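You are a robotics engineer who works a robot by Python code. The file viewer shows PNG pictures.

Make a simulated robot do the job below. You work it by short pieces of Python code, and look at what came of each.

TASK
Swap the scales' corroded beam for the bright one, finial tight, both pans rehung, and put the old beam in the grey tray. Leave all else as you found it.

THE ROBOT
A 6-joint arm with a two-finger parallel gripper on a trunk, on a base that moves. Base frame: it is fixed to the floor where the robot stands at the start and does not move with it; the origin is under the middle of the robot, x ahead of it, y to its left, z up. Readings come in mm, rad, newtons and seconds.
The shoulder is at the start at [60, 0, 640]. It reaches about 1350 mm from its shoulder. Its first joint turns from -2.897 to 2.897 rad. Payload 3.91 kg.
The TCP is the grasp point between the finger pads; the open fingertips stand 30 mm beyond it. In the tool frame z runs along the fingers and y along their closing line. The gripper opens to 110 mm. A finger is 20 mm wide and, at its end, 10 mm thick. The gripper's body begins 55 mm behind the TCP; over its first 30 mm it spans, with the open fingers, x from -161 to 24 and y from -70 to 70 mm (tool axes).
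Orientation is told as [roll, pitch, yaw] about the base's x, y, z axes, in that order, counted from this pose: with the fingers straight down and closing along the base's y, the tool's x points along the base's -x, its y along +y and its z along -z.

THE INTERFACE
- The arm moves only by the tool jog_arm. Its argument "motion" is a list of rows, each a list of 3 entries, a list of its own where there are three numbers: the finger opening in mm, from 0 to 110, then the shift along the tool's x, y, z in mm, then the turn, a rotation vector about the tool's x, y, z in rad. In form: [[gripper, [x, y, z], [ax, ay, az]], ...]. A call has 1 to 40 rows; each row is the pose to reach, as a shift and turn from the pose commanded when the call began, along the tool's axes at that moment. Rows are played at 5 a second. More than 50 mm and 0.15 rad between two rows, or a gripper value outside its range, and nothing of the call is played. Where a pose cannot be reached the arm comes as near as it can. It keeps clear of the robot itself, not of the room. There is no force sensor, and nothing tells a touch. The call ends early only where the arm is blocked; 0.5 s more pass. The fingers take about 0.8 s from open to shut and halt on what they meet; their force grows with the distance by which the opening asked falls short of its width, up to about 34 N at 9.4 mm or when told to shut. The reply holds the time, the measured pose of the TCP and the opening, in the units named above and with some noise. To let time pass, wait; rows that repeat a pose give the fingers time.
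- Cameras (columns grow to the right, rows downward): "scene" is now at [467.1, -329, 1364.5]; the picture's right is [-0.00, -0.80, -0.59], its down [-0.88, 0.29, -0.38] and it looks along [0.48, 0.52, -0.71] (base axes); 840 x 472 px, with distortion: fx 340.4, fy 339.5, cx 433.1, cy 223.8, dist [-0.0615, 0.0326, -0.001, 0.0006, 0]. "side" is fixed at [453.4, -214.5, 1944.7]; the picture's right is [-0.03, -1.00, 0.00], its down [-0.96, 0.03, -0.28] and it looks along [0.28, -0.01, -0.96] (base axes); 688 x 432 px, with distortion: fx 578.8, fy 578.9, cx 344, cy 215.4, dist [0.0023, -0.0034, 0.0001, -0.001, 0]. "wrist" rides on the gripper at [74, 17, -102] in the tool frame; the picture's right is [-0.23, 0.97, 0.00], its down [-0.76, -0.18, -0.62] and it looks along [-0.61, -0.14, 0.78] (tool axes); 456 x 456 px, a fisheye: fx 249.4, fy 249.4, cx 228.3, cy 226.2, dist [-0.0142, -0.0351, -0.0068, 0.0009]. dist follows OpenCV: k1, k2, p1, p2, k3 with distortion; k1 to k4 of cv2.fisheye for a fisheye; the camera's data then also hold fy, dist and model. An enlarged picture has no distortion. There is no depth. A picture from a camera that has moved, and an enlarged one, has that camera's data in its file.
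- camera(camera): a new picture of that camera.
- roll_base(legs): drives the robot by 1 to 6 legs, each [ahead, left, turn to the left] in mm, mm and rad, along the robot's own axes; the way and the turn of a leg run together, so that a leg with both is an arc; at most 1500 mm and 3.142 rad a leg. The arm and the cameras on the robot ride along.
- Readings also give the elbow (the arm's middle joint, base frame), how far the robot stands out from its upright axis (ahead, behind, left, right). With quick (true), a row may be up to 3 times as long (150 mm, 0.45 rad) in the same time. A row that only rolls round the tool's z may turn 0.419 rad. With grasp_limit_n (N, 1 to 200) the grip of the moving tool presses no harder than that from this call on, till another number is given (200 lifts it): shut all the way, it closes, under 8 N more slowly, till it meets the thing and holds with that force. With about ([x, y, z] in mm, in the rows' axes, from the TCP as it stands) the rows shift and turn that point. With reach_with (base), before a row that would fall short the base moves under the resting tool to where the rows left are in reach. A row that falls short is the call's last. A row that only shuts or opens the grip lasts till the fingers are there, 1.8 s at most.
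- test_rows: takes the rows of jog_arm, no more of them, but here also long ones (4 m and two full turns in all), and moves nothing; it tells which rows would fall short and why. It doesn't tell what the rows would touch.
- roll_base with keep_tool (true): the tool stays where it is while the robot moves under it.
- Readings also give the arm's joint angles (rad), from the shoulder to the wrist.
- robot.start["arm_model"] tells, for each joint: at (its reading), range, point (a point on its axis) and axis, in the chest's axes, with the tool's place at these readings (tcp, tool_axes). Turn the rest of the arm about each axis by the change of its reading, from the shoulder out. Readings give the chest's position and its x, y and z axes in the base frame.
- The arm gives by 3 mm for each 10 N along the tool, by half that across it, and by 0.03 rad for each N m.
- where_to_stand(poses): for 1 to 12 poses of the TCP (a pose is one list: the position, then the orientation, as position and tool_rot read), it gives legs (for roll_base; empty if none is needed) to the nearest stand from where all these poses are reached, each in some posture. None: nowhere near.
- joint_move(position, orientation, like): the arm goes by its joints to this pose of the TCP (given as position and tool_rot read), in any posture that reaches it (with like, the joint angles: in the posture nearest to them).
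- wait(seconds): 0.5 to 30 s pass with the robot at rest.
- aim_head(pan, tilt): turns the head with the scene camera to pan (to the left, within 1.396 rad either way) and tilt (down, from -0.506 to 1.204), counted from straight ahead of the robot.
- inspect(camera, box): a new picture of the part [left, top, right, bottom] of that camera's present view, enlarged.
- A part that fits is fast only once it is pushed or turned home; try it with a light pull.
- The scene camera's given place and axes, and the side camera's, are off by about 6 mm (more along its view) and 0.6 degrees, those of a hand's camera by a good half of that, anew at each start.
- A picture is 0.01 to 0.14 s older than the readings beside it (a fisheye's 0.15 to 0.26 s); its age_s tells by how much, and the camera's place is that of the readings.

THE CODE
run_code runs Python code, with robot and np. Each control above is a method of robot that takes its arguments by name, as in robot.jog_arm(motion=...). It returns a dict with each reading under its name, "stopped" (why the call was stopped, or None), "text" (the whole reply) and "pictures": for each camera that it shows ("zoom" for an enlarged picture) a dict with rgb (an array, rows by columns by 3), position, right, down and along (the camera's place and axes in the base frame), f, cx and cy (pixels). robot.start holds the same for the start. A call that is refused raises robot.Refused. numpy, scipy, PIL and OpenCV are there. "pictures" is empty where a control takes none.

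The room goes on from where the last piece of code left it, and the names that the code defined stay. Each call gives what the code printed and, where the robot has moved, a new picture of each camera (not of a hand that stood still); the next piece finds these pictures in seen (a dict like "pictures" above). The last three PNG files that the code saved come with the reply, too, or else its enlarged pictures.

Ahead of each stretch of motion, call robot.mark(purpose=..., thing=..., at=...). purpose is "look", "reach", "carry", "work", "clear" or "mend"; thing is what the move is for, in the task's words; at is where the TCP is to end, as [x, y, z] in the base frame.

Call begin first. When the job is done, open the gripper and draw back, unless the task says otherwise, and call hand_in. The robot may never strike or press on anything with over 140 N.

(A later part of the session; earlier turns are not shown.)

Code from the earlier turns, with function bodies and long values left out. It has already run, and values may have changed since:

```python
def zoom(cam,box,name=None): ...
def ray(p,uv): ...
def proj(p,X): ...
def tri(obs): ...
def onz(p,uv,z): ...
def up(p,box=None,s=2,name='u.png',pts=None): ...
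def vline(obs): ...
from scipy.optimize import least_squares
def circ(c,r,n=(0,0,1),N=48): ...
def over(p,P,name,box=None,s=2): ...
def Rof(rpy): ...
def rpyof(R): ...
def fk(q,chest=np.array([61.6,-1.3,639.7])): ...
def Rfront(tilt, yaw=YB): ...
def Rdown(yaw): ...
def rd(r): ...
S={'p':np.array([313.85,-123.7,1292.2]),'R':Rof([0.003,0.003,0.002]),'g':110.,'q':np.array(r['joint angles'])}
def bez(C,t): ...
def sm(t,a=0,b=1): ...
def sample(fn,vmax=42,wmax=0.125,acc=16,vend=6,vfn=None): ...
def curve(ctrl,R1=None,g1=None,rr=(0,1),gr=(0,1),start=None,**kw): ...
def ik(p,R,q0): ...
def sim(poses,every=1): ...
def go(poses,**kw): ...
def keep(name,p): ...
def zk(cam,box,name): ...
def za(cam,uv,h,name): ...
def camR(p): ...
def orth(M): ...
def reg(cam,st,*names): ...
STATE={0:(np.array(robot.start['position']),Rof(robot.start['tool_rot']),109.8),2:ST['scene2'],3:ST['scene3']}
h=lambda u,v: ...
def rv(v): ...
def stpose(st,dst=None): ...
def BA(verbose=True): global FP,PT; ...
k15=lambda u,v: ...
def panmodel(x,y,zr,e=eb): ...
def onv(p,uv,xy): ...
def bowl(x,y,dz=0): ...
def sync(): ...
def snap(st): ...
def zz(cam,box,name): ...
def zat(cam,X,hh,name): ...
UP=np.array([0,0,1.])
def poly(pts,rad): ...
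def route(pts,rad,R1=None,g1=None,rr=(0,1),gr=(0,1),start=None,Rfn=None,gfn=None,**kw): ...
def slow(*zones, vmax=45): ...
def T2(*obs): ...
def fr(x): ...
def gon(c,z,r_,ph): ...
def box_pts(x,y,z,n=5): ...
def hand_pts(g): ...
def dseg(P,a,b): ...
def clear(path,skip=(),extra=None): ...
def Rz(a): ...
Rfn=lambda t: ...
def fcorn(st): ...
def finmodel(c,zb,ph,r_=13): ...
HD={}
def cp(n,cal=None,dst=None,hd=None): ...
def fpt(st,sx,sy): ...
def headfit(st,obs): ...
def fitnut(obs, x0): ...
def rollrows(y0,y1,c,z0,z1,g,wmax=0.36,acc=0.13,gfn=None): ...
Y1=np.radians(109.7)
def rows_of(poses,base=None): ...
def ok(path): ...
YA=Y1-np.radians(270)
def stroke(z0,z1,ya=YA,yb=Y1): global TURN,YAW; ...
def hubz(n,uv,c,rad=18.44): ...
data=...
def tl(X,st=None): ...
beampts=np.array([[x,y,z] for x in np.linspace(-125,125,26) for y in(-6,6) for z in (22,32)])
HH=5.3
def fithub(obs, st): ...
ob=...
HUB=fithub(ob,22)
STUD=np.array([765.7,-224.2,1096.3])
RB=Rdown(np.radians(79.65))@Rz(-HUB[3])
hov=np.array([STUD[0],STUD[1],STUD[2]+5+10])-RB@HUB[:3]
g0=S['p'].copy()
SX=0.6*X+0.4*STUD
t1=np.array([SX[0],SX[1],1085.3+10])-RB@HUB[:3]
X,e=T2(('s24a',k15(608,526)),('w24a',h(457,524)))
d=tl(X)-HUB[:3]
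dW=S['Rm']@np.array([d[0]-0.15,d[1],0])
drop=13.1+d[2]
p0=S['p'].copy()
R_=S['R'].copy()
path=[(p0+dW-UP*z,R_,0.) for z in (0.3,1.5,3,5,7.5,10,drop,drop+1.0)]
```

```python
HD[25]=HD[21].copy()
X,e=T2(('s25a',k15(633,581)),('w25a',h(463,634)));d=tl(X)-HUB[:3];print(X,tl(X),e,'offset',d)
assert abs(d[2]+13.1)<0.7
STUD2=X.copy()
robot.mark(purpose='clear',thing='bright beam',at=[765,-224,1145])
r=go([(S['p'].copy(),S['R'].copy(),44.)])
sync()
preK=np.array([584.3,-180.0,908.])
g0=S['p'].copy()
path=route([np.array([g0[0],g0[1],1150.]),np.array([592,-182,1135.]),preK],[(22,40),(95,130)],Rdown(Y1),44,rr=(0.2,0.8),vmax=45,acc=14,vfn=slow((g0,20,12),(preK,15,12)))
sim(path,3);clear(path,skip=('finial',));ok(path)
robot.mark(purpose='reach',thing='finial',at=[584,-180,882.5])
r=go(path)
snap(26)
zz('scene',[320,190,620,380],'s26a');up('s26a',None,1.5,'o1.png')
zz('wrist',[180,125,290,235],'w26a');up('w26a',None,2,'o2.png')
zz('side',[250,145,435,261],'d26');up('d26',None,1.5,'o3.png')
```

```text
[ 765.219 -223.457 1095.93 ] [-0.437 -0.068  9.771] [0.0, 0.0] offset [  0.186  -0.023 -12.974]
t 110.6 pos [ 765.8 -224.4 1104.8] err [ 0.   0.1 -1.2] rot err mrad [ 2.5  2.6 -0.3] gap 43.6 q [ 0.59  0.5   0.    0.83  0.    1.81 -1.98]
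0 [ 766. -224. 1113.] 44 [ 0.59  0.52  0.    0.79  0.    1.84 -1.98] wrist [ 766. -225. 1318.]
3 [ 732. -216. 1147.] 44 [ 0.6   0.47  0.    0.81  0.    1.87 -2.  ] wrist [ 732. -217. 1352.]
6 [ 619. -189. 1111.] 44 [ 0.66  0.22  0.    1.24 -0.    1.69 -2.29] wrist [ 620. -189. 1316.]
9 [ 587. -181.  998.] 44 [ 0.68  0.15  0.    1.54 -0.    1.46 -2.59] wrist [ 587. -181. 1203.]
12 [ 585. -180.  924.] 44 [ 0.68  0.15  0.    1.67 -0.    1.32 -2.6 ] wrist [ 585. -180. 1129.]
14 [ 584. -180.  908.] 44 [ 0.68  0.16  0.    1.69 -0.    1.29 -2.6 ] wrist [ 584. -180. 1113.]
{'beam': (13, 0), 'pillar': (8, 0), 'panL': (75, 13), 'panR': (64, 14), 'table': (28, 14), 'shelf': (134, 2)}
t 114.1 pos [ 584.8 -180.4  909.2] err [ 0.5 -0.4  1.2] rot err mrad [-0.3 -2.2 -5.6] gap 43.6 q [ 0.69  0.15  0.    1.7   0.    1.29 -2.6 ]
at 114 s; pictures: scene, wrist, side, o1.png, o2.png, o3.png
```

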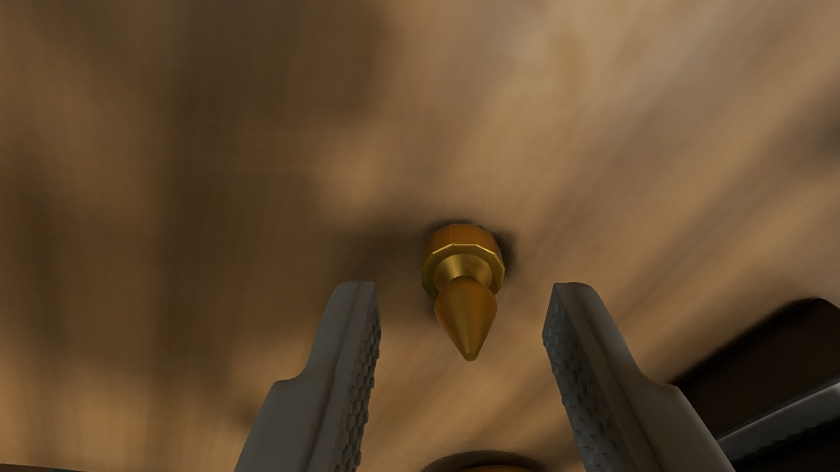

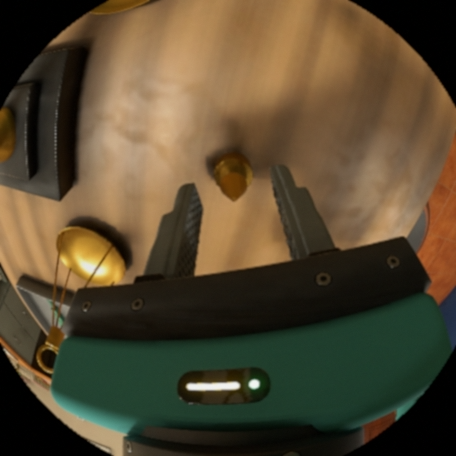

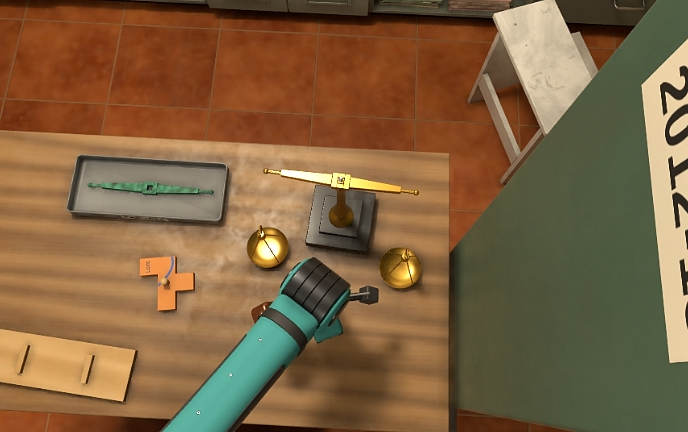

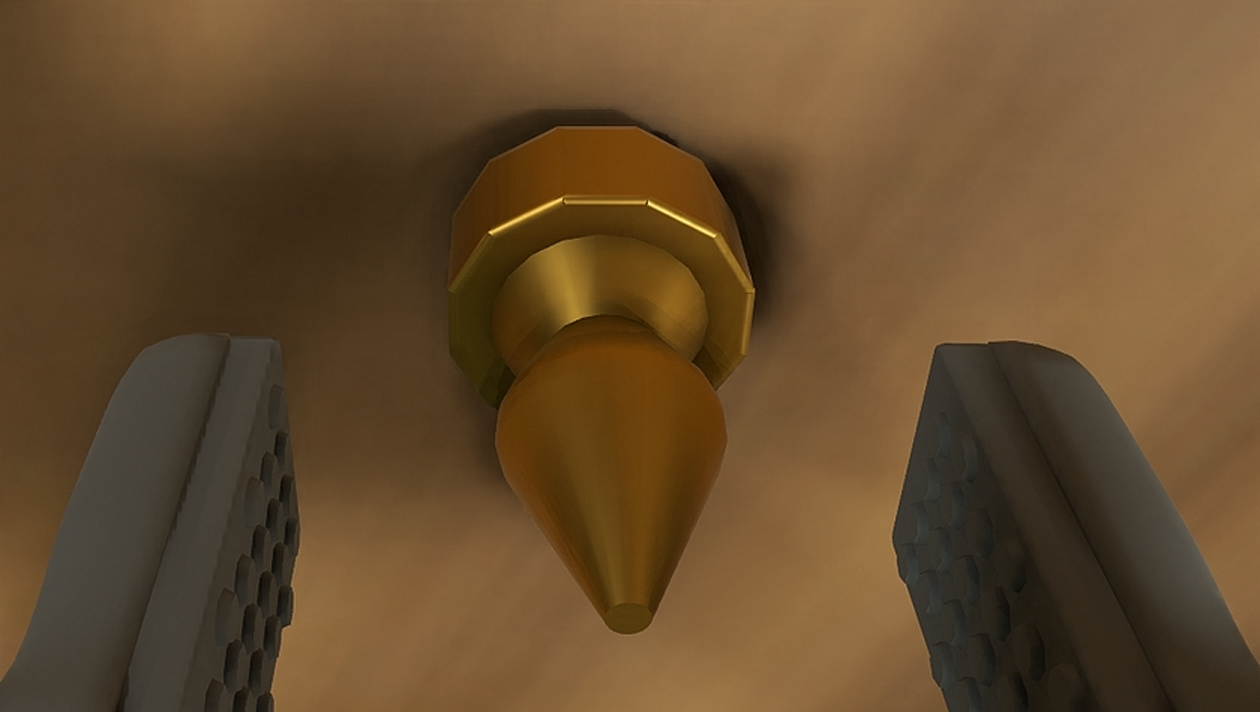

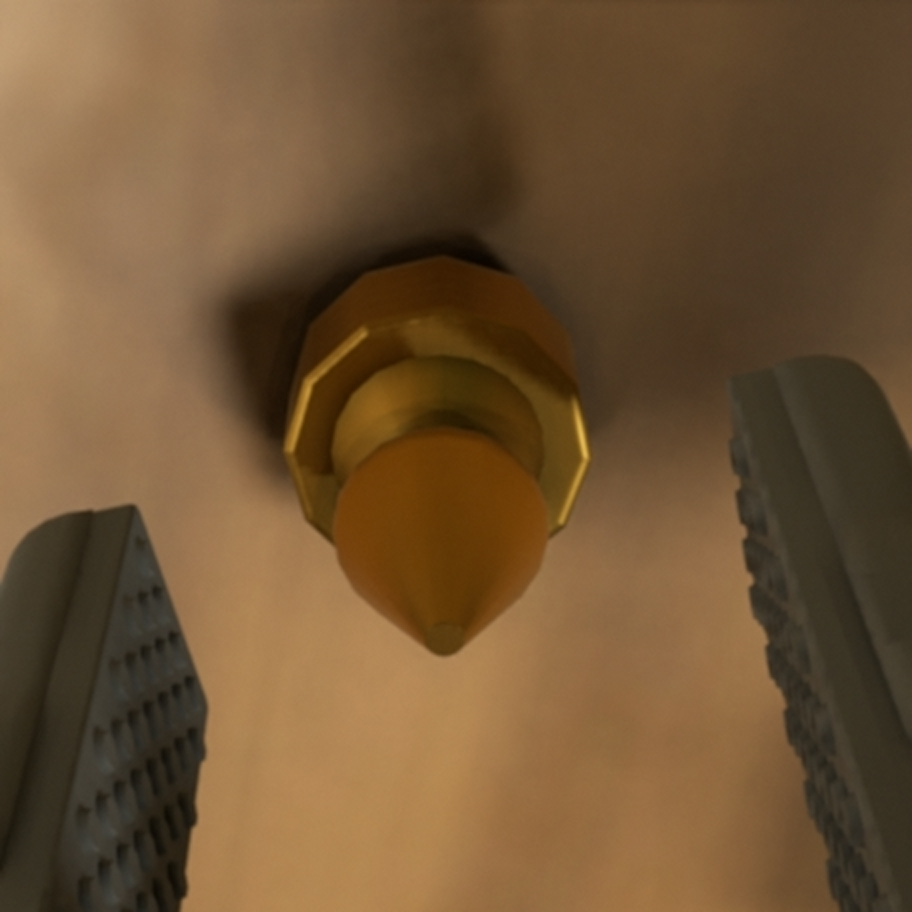

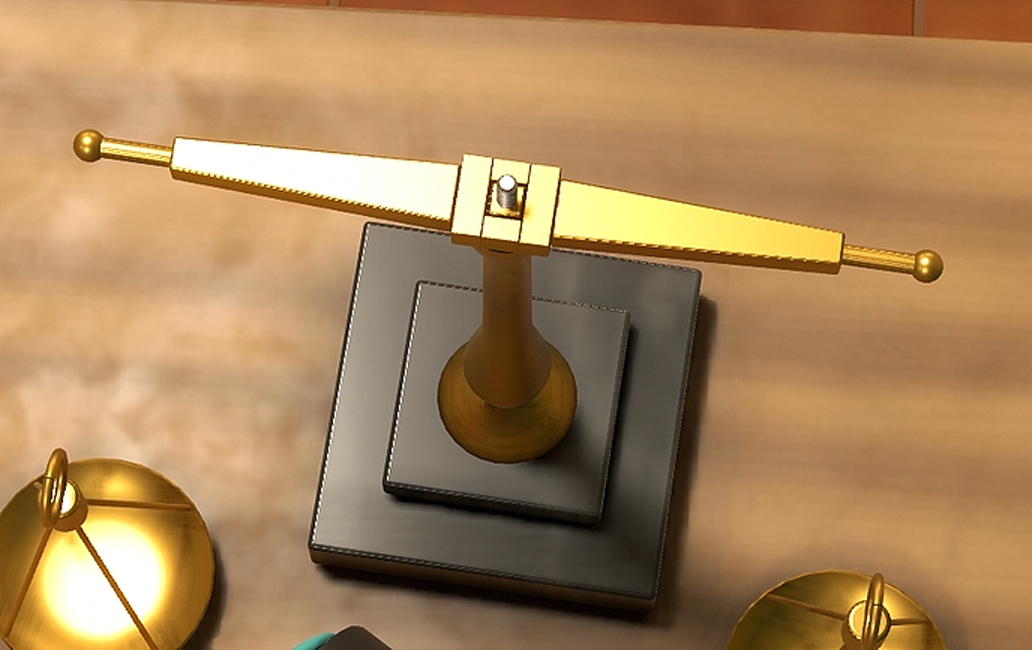

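```python
headfit(26,[((-1,1),'s26a',k15(279,340)),((-1,-1),'s26a',k15(937,345))])
yaw=rpyof(S['Rm'])[2]
n=fitnut([('s26a',k15(*q)) for q in [(565,199),(647,200),(719,235),(753,292),(748,354),(489,233),(449,291)]]+[('w26a',h(*q)) for q in [(365,329),(307,381),(287,453),(306,518),(577,396),(588,459),(566,522)]],[584,-180,865,yaw+np.radians(15),12.8])
print(tl(n[:3]))
sync()
YK=n[3]-np.radians(15);print(np.degrees(YK))
gK=n[:3]+UP*17.2
assert np.linalg.norm(gK-[584.5,-180,882.5])<4
path=curve([np.array([gK[0],gK[1],gK[2]+12]),gK],Rdown(YK),36,vmax=14,acc=8)+[(gK,Rdown(YK),0.)]
r=go(path,grasp_limit_n=200)
snap(27)
zz('scene',[320,220,620,390],'s27a');up('s27a',None,1.5,'o1.png')
zz('wrist',[180,140,290,250],'w27a');up('w27a',None,2,'o2.png')
```

```text
head 26 [-7.3  7.9] res [ 0.5 -1.8 -0.8  1.7]
nut [ 585.92 -180.93  864.22] 124.7 12.79 rms 1.17
[ 0.831 -0.788 44.983]
109.679843245615
t 115.7 pos [ 586.2 -180.7  880.6] err [ 0.3  0.2 -0.8] rot err mrad [ 3.8 -1.8  2.7] gap 24.3 q [ 0.68  0.16  0.    1.73  0.    1.25 -2.6 ]
at 116 s; pictures: scene, wrist, side, o1.png, o2.png
```

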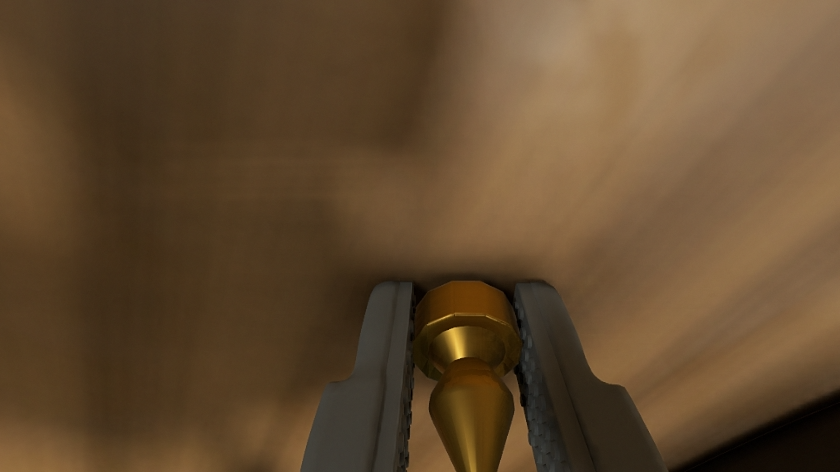

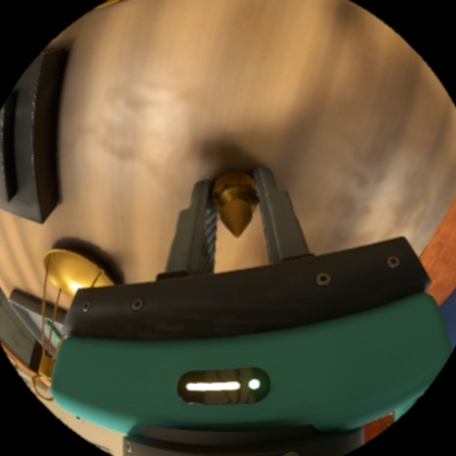

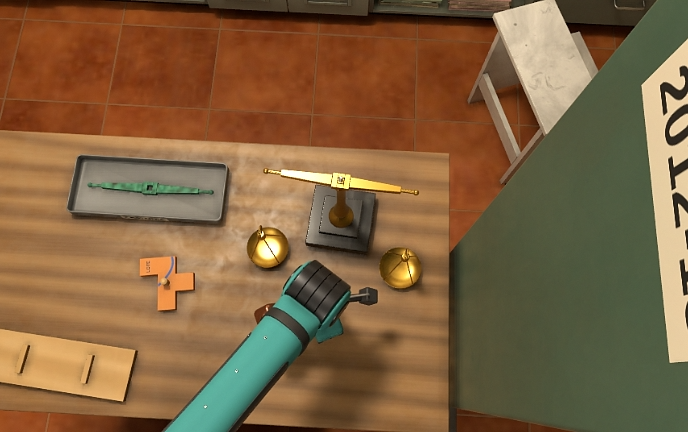

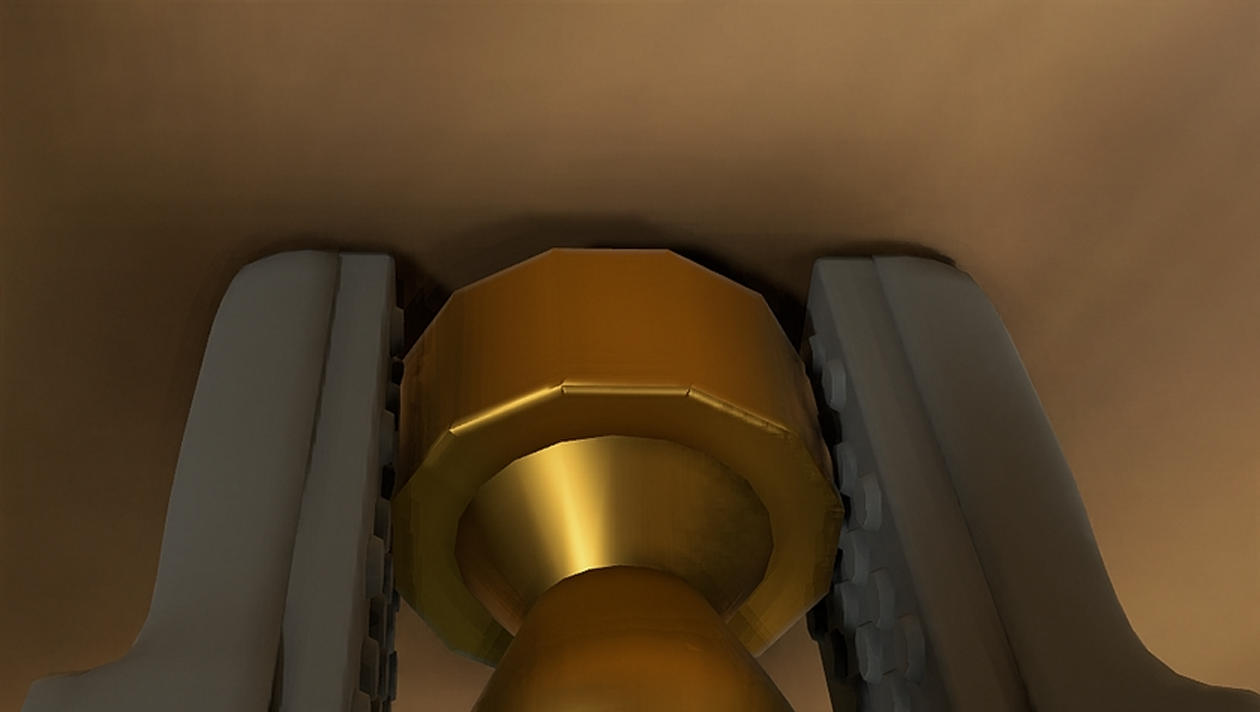

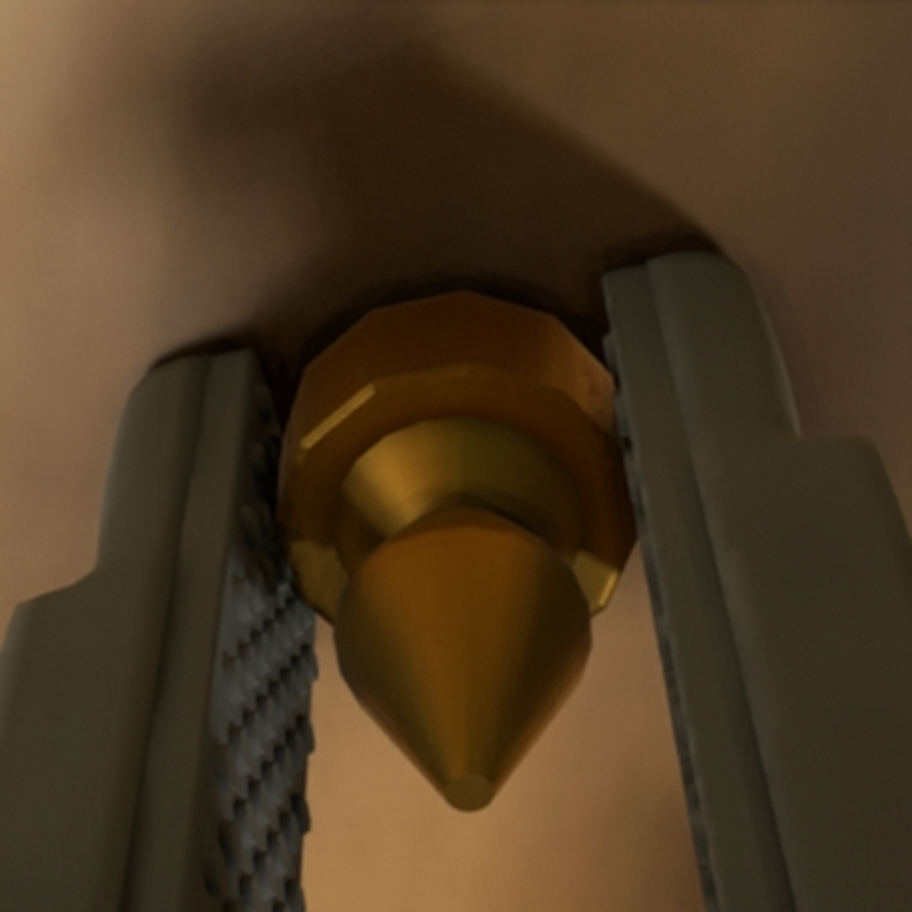

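```python
headfit(27,[((-1,1),'s27a',k15(394,255)),((-1,-1),'s27a',k15(816,257))])
yaw=rpyof(S['Rm'])[2]
n=fitnut([('s27a',k15(*q)) for q in [(563,389),(690,391),(790,434),(451,431)]]+[('w27a',h(*q)) for q in [(468,370),(373,389),(302,448),(613,572)]][:3],[586,-180,864,yaw+np.radians(15),12.8])
NUT=tl(n[:3]);print(NUT)
sync()
hov=np.array([765.7,-223.9,1096.3+5.5+NUT[2]+14.7])
g0=S['p'].copy()
path=route([np.array([g0[0],g0[1],1130.]),np.array([hov[0],hov[1],1155.]),hov],[(140,100),(60,20)],Rdown(Y1),0,vmax=45,acc=14,vfn=slow((g0,15,10),(hov,15,8)))
sim(path,3);clear(path,skip=('finial',));ok(path)
robot.mark(purpose='carry',thing='finial',at=[765.7,-223.9,1120])
r=go(path)
snap(28)
zz('scene',[320,180,620,350],'s28a');up('s28a',None,1.5,'o1.png')
zz('wrist',[180,115,290,225],'w28a');up('w28a',None,2,'o2.png')
```

```text
head 27 [-7.6  8.5] res [ 1.4 -1.5 -1.5  1.5]
nut [ 586.23 -180.28  864.73] 124.9 12.65 rms 0.83
[-0.339 -0.125 15.869]
0 [ 586. -181.  888.] 0 [ 0.68  0.17  0.    1.72  0.    1.26 -2.6 ] wrist [ 586. -182. 1093.]
3 [ 586. -181.  946.] 0 [ 0.68  0.15  0.    1.63  0.    1.36 -2.6 ] wrist [ 586. -182. 1151.]
6 [ 598. -183. 1071.] 0 [ 0.68  0.17  0.    1.38  0.    1.6  -2.59] wrist [ 598. -184. 1276.]
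9 [ 686. -205. 1144.] 0 [ 0.63  0.36  0.    0.98  0.    1.8  -2.54] wrist [ 686. -205. 1349.]
12 [ 754. -221. 1147.] 0 [ 0.59  0.52  0.    0.72 -0.    1.9  -2.51] wrist [ 754. -221. 1352.]
15 [ 766. -224. 1132.] 0 [ 0.59  0.54  0.    0.72 -0.    1.88 -2.5 ] wrist [ 766. -224. 1337.]
{'beam': (14, 15), 'pillar': (4, 15), 'panL': (74, 0), 'panR': (60, 0), 'table': (8, 0), 'shelf': (128, 12)}
t 119.3 pos [ 766.4 -222.  1132.1] err [ 0.7  1.9 -0.3] rot err mrad [-5.  -0.7  2.4] gap 24.3 q [ 0.59  0.52  0.    0.75 -0.    1.87 -2.51]
at 119 s; pictures: scene, wrist, side, o1.png, o2.png
```

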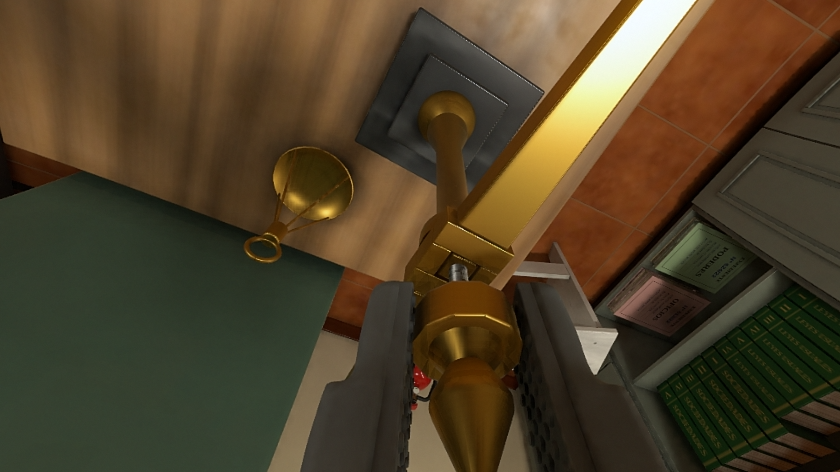

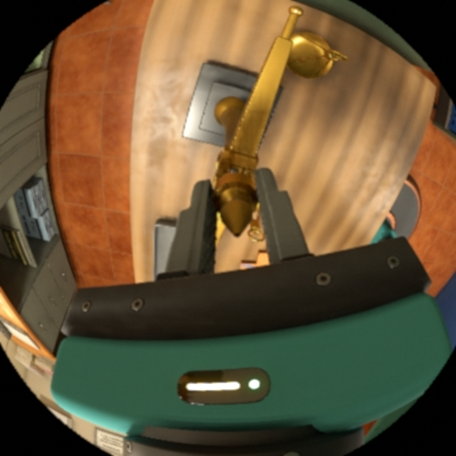

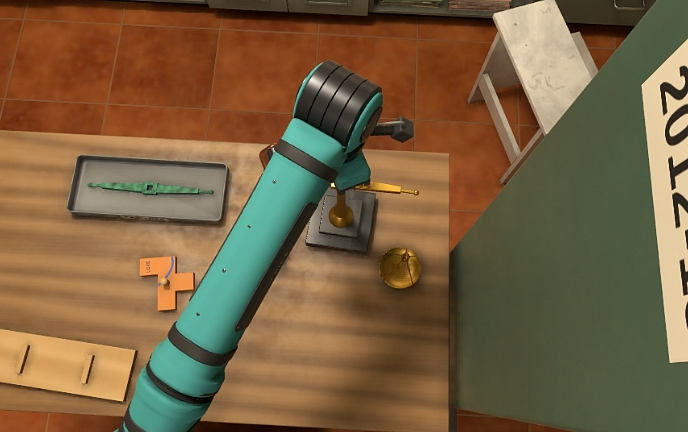

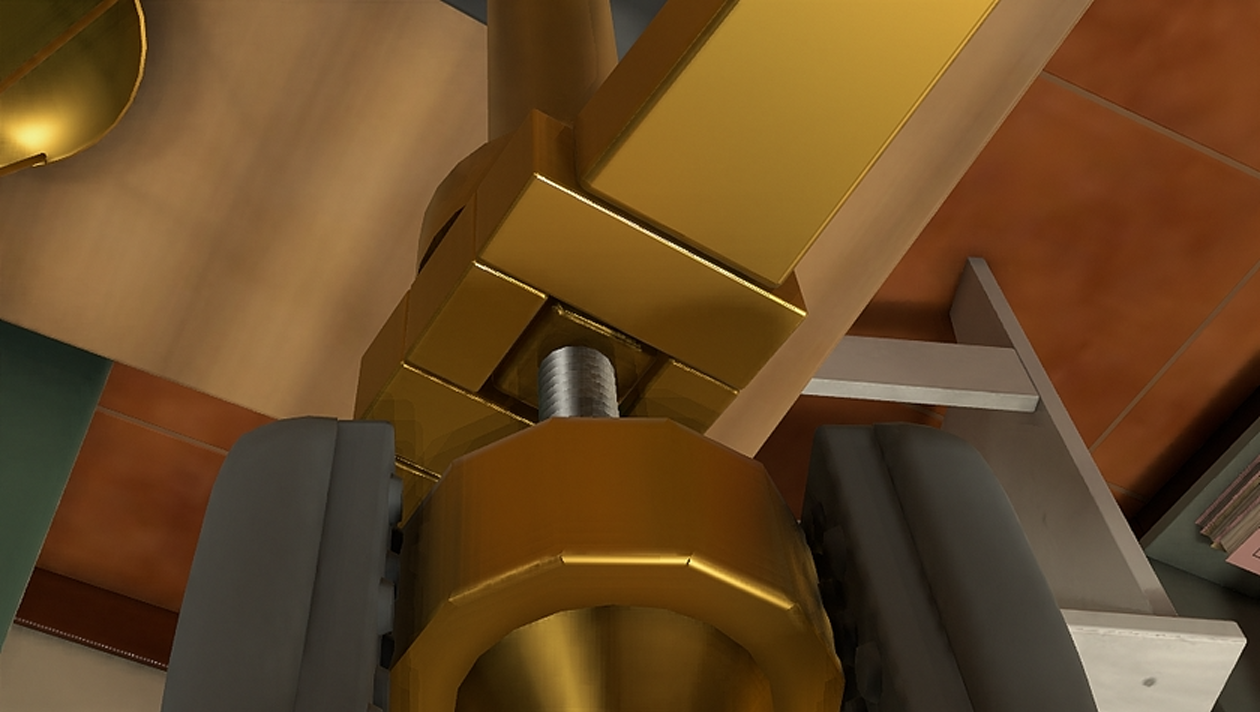

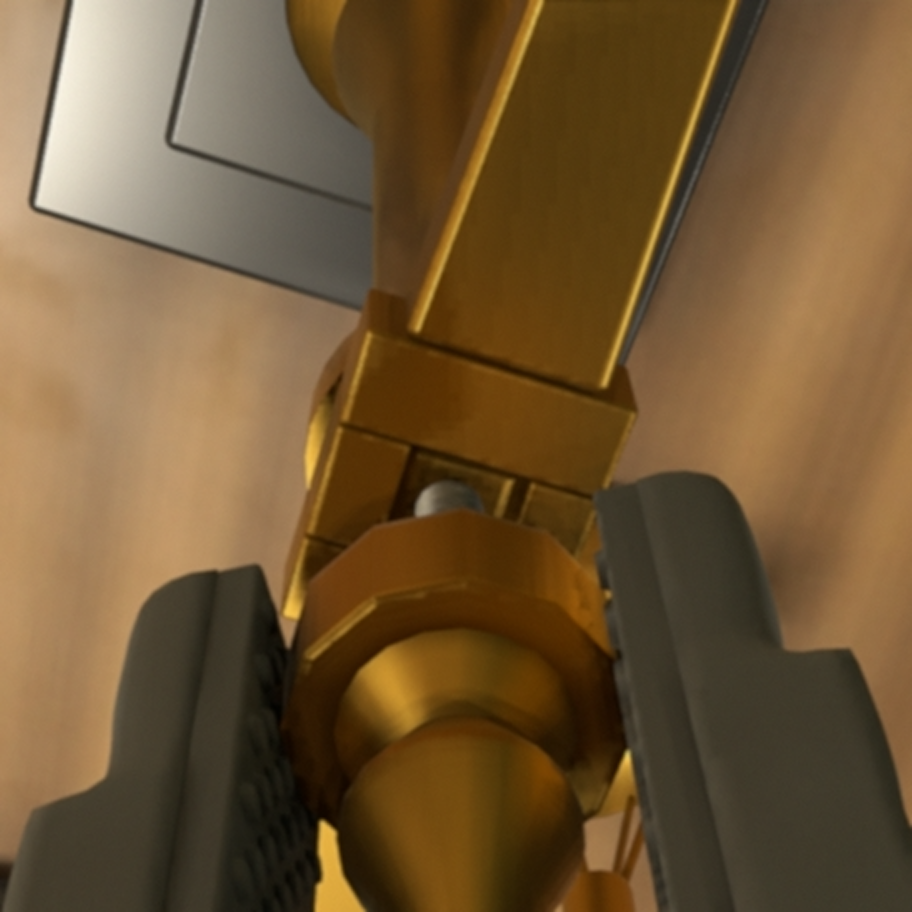

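```python
headfit(28,[((-1,1),'s28a',k15(394,423)),((-1,-1),'s28a',k15(816,425))])
def fithub(obs,st,yaw0=0):
    pm,Rm_=stpose(st)
    def f(x):
        r_=[]
        for q,n,uv in obs:
            q=np.r_[q,0][:3]
            X=pm+Rm_@(x[:3]+rv(np.array([0,x[4],0]))@Rz(x[3])@np.array(q,float));r_+=list(proj(cp(n),X)-uv)
        return np.r_[r_,x[4]*300]
    s=least_squares(f,[0,0,40,yaw0,0]);print('hub in tool',s.x[:3].round(2),'yaw deg',np.degrees(s.x[3]).round(2),'rms',np.sqrt(np.mean(s.fun**2)).round(2));return s.x
ob=[((-14,12),'s28a',k15(536,174)),((-14,-12),'s28a',k15(806,314)),((-HH,HH),'s28a',k15(549,296)),((-HH,-HH),'s28a',k15(672,360)),((HH,HH),'s28a',k15(478,392)),((-HH,12),'s28a',k15(476,261)),((HH,12),'s28a',k15(404,363)),((-HH,-12),'s28a',k15(738,391)),
((14,-12),'w28a',h(369,332)),((14,12),'w28a',h(637,412)),((HH,-HH),'w28a',h(411,446)),((HH,HH),'w28a',h(531,481)),((HH,-12),'w28a',h(342,426)),((-HH,-12),'w28a',h(309,535)),((-14,-12),'w28a',h(284,615))]
x=fithub(ob,28,0.52)
hubW=S['pm']+S['Rm']@x[:3];print(hubW)
nutW=S['pm']+S['Rm']@(NUT+[0,0,14.7]);print('nut bottom',nutW)
P=circ(hubW-UP*1.0,3,N=24)+circ(hubW+UP*4,3,N=24)
over(cp('s28a'),P,'o1.png',[300,170,480,300],5);over(cp('w28a'),P,'o2.png',[180,200,280,280],8)
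```

```text
head 28 [-7.6  8.4] res [ 0.7 -1.6 -0.9  1.5]
hub in tool [ 1.06  0.85 48.33] yaw deg 30.11 rms 1.81
[ 765.995 -223.532 1083.78 ]
nut bottom [ 766.425 -221.793 1101.53 ]
at 119 s; pictures: o1.png, o2.png
```

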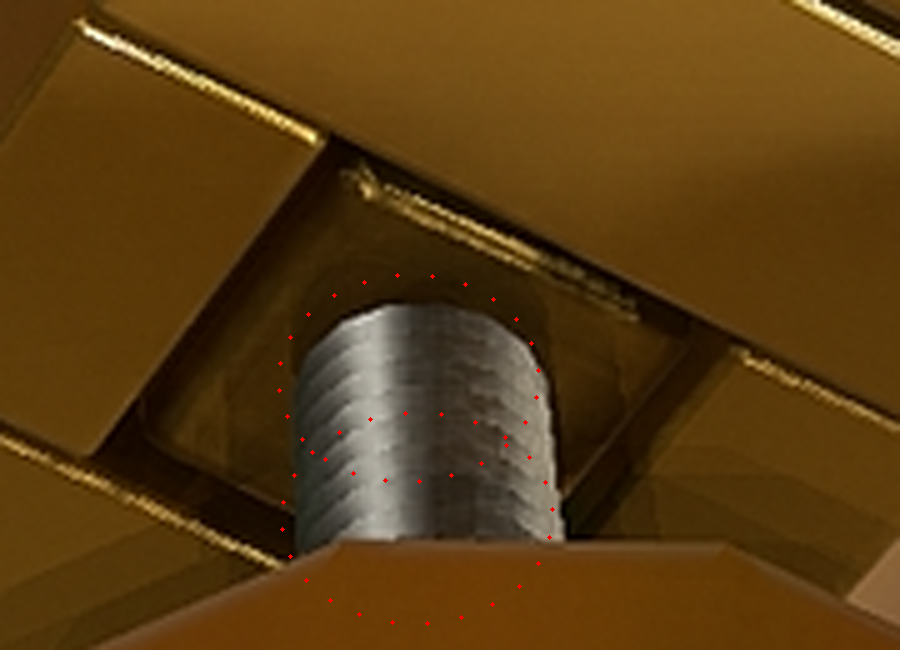

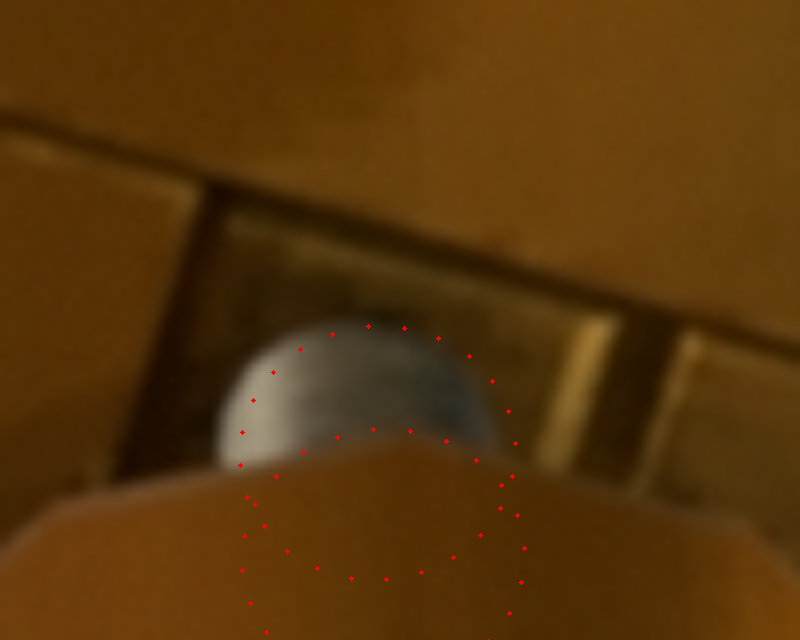

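```python
studW=S['pm']+S['Rm']@(x[:3]+[0.45,-0.35,0]);print(studW)
HUBZ=hubW[2]
sync()
Rk=Rdown(Y1)
def tcp_for(zb,R_): return np.array([studW[0],studW[1],zb])-R_@(NUT+[0,0,14.7])
path=[(tcp_for(z,Rk),Rk,0.) for z in (1100.8,1099.3,1097.3,1095,1092,1089,HUBZ+3.6,HUBZ+3)]
r=go(path)
snap(29)
zz('scene',[320,180,620,350],'s29a');up('s29a',None,1.5,'o1.png')
zz('wrist',[180,115,290,225],'w29a');up('w29a',None,2,'o2.png')
```

```text
[ 766.476 -223.836 1083.782]
t 121.1 pos [ 765.6 -223.4 1119.1] err [-0.9  0.8  1.8] rot err mrad [ 3.5 -0.9 -2.6] gap 24.3 q [ 0.59  0.51  0.    0.78  0.    1.84 -2.5 ]
at 121 s; pictures: scene, wrist, side, o1.png, o2.png
```

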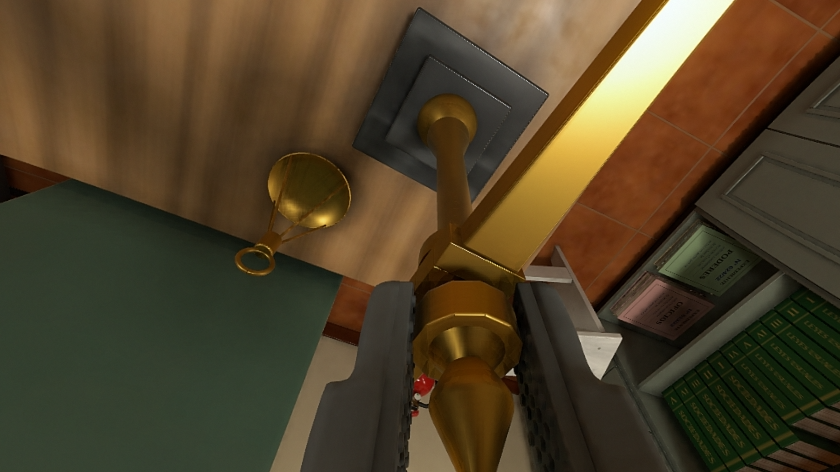

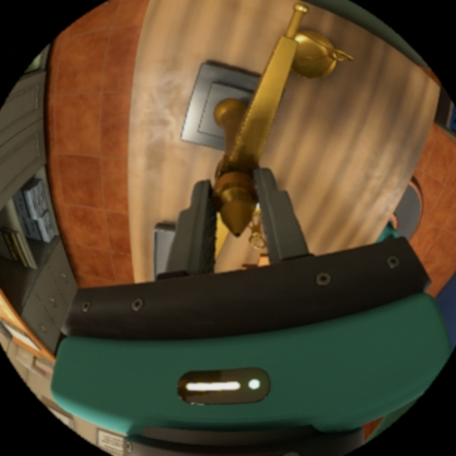

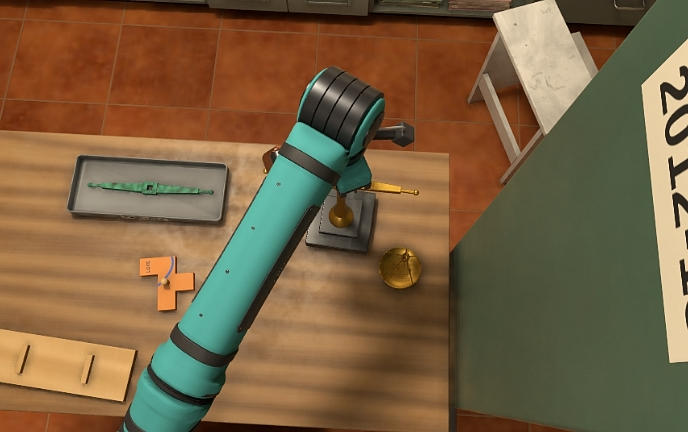

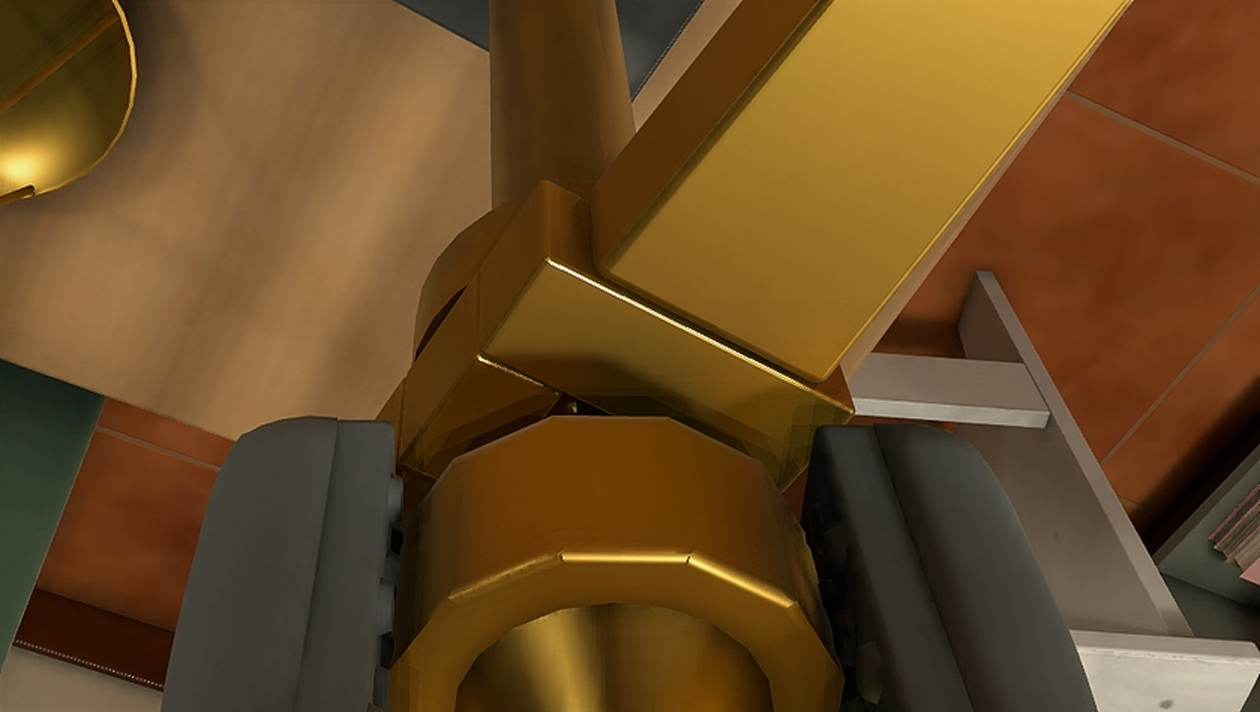

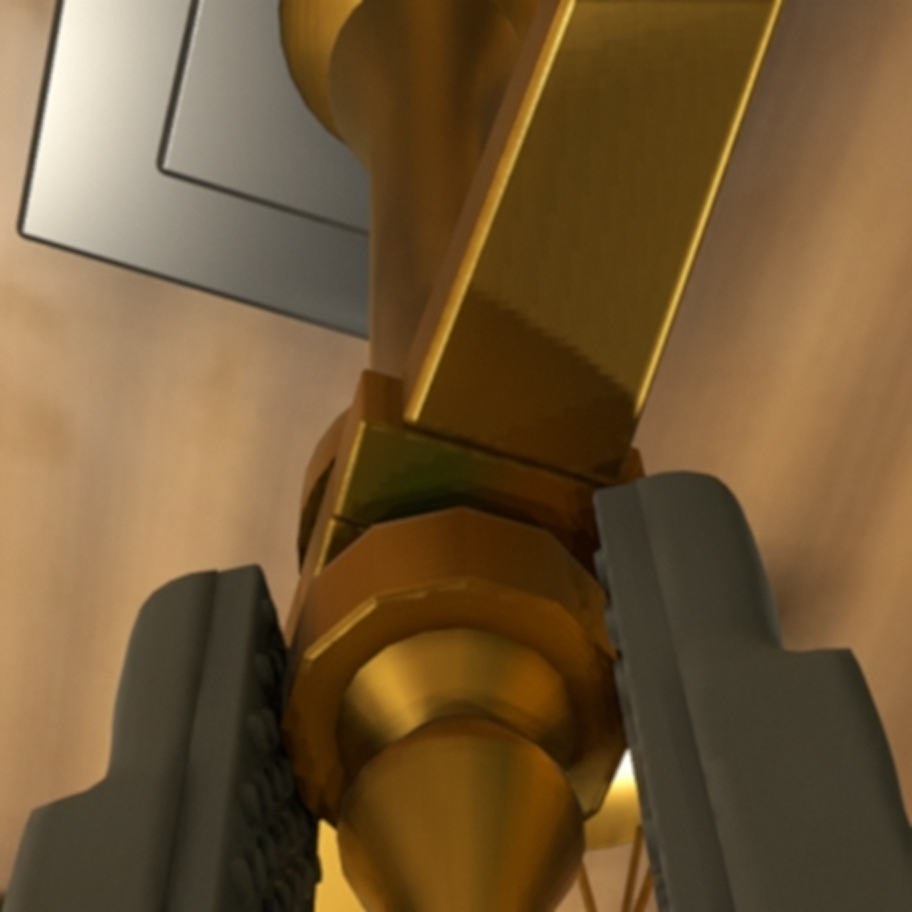

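```python
FC=studW[:2]+0.4*(S['pm']-S['p'])[:2];print(FC)
z0=S['p'][2]
path=rollrows(Y1,YA,FC,z0,z0-0.9,0.,wmax=0.3,acc=0.1)
path=[(p-R_@np.array([NUT[0],NUT[1],0]),R_,g) for p,R_,g in path]
ok(path)
robot.mark(purpose='work',thing='finial',at=[float(FC[0]),float(FC[1]),1115.5])
r=go(path);YAW=YA;TIN=270
snap(30)
zz('scene',[320,220,620,390],'s30a');up('s30a',None,1.5,'o1.png')
zz('wrist',[180,140,290,250],'w30a');up('w30a',None,2,'o2.png')
```

```text
[ 766.127 -223.517]
t 125.4 pos [ 766.3 -223.1 1118.2] err [-0.2  0.4  1.8] rot err mrad [-1.3  0.6 -2.2] gap 24.3 q [0.59 0.51 0.   0.79 0.   1.84 2.21]
at 125 s; pictures: scene, wrist, side, o1.png, o2.png
```

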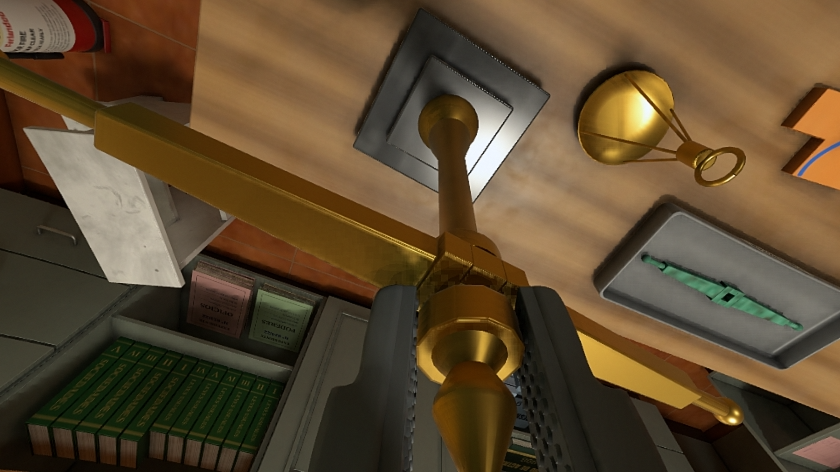

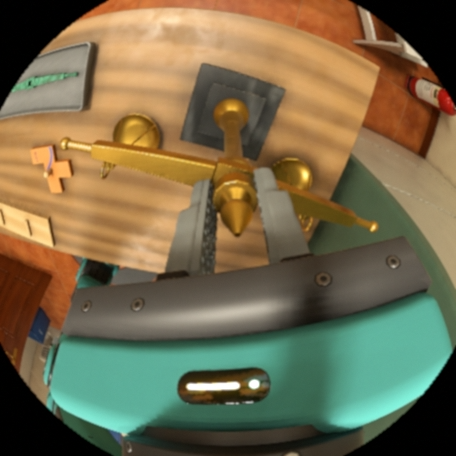

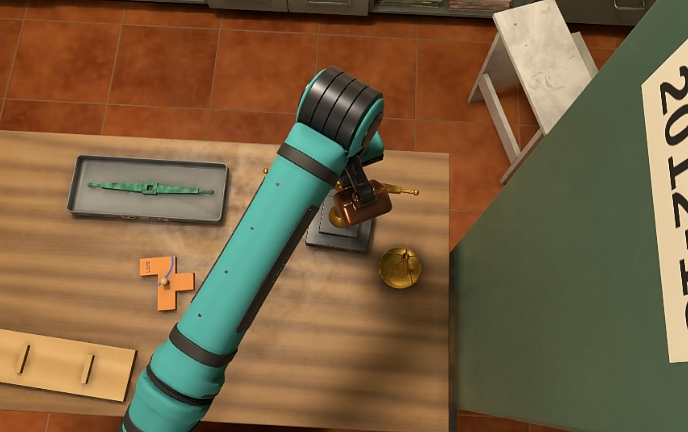

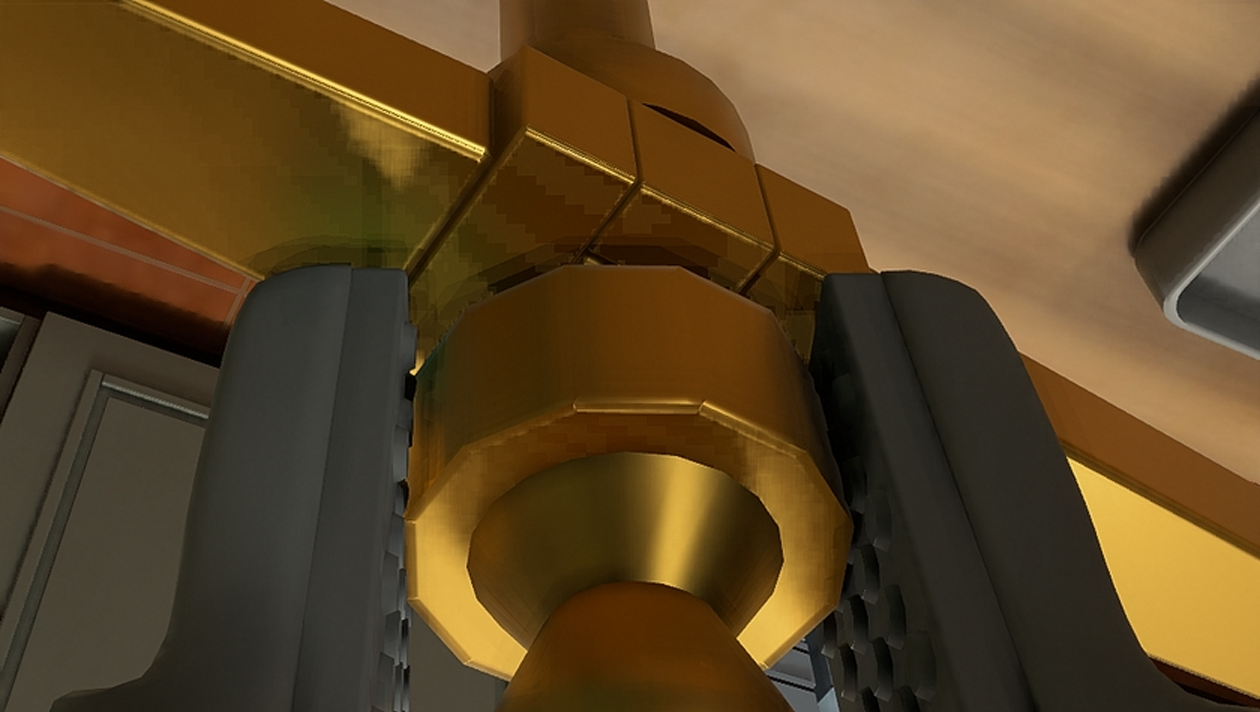

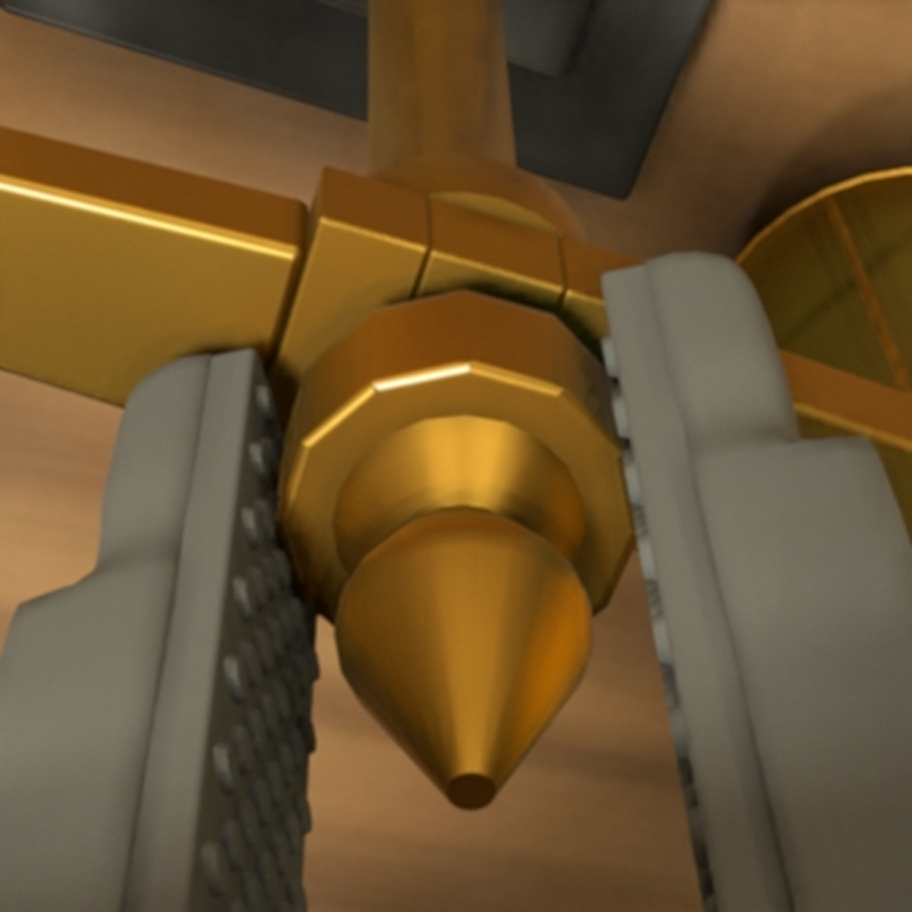

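```python
def nutgap(st,sn,wn,fing,nutS,nutW_,hubobs,yaw0):
    headfit(st,[((-1,1),sn,k15(*fing[0])),((-1,-1),sn,k15(*fing[1]))])
    yaw=rpyof(STATE[st][1])[2]
    n=fitnut([(sn,k15(*q)) for q in nutS]+[(wn,h(*q)) for q in nutW_],[766,-223,1099.5,yaw+np.radians(15),12.8])
    x=fithub([(a,sn if c=='s' else wn,k15(*q) if c=='s' else h(*q)) for a,c,q in hubobs],st,yaw0)
    print('nut top above hub top',round(x[2]-tl(n[:3],st)[2],2),'nut in tool',tl(n[:3],st).round(2),'phase vs fingers',round(np.degrees(n[3]-yaw)-15,1))
nutgap(9,'s9a','w9a',[(406,270),(830,275)],data[9][0],data[9][1],[((14,12),'s',(529,148)),((HH,12),'s',(643,208)),((-HH,12),'s',(779,281)),((-14,-12),'w',(327,227)),((-HH,-12),'w',(438,262)),((HH,-12),'w',(576,307))],np.radians(237.7))
nutgap(30,'s30a','w30a',[(406,270),(830,275)],[(574,408),(703,409),(803,455),(462,451)],[(470,367),(376,387),(305,446),(560,393)],[((14,12),'s',(526,129)),((HH,12),'s',(638,183)),((-HH,12),'s',(777,252)),((-14,-12),'w',(320,218)),((-HH,-12),'w',(429,249)),((HH,-12),'w',(565,292))],np.radians(240))
def strokeCW(z0,z1,ya=Y1,yb=YA):
    global YAW,TIN
    back=[(S['p'].copy(),S['R'].copy(),36.)]+rollrows(YAW,ya,FC,S['p'][2],z0,36.,wmax=0.41,acc=0.2)
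    back+=[(back[-1][0],back[-1][1],0.)]
    fwd=rollrows(ya,yb,FC,z0,z1,0.)
    ok(back+fwd);r=go(back+fwd);YAW=yb;TIN+=np.degrees(ya-yb);print('turned in',TIN);return r
r=strokeCW(1118.6,1117.4)
r=strokeCW(1117.9,1116.8)
snap(31)
zz('scene',[320,220,620,390],'s31a');up('s31a',None,1.5,'o1.png')
zz('wrist',[180,140,290,250],'w31a');up('w31a',None,2,'o2.png')
```

```text
head 9 [-12.6   2.7] res [ 1.  -1.  -1.1  1. ]
nut [ 766.29 -223.63 1099.17] -143.6 12.65 rms 0.68
hub in tool [ 6.7  -3.96 74.39] yaw deg 268.31 rms 75.61
nut top above hub top 57.96 nut in tool [-0.42 -0.06 16.43] phase vs fingers -0.4
head 30 [-12.6   2.7] res [ 2.1 -1.  -2.2  1. ]
nut [ 766.06 -223.21 1102.36] -145.4 12.7 rms 0.83
hub in tool [ 6.52 -4.61 78.66] yaw deg 273.3 rms 74.7
nut top above hub top 62.82 nut in tool [-0.25  0.   15.84] phase vs fingers -0.0
t 133.1 pos [ 765.3 -223.2 1117.7] err [-0.8  0.3  0.3] rot err mrad [-1.5 -1.6 -3.2] gap 24.3 q [0.59 0.5  0.   0.8  0.   1.83 2.21]
turned in 540.0
t 141.0 pos [ 765.5 -222.6 1117. ] err [-0.6  0.9  0.2] rot err mrad [-1.2 -2.6 -8.2] gap 24.3 q [0.59 0.5  0.   0.8  0.   1.83 2.22]
turned in 810.0
at 141 s; pictures: scene, wrist, side, o1.png, o2.png
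```

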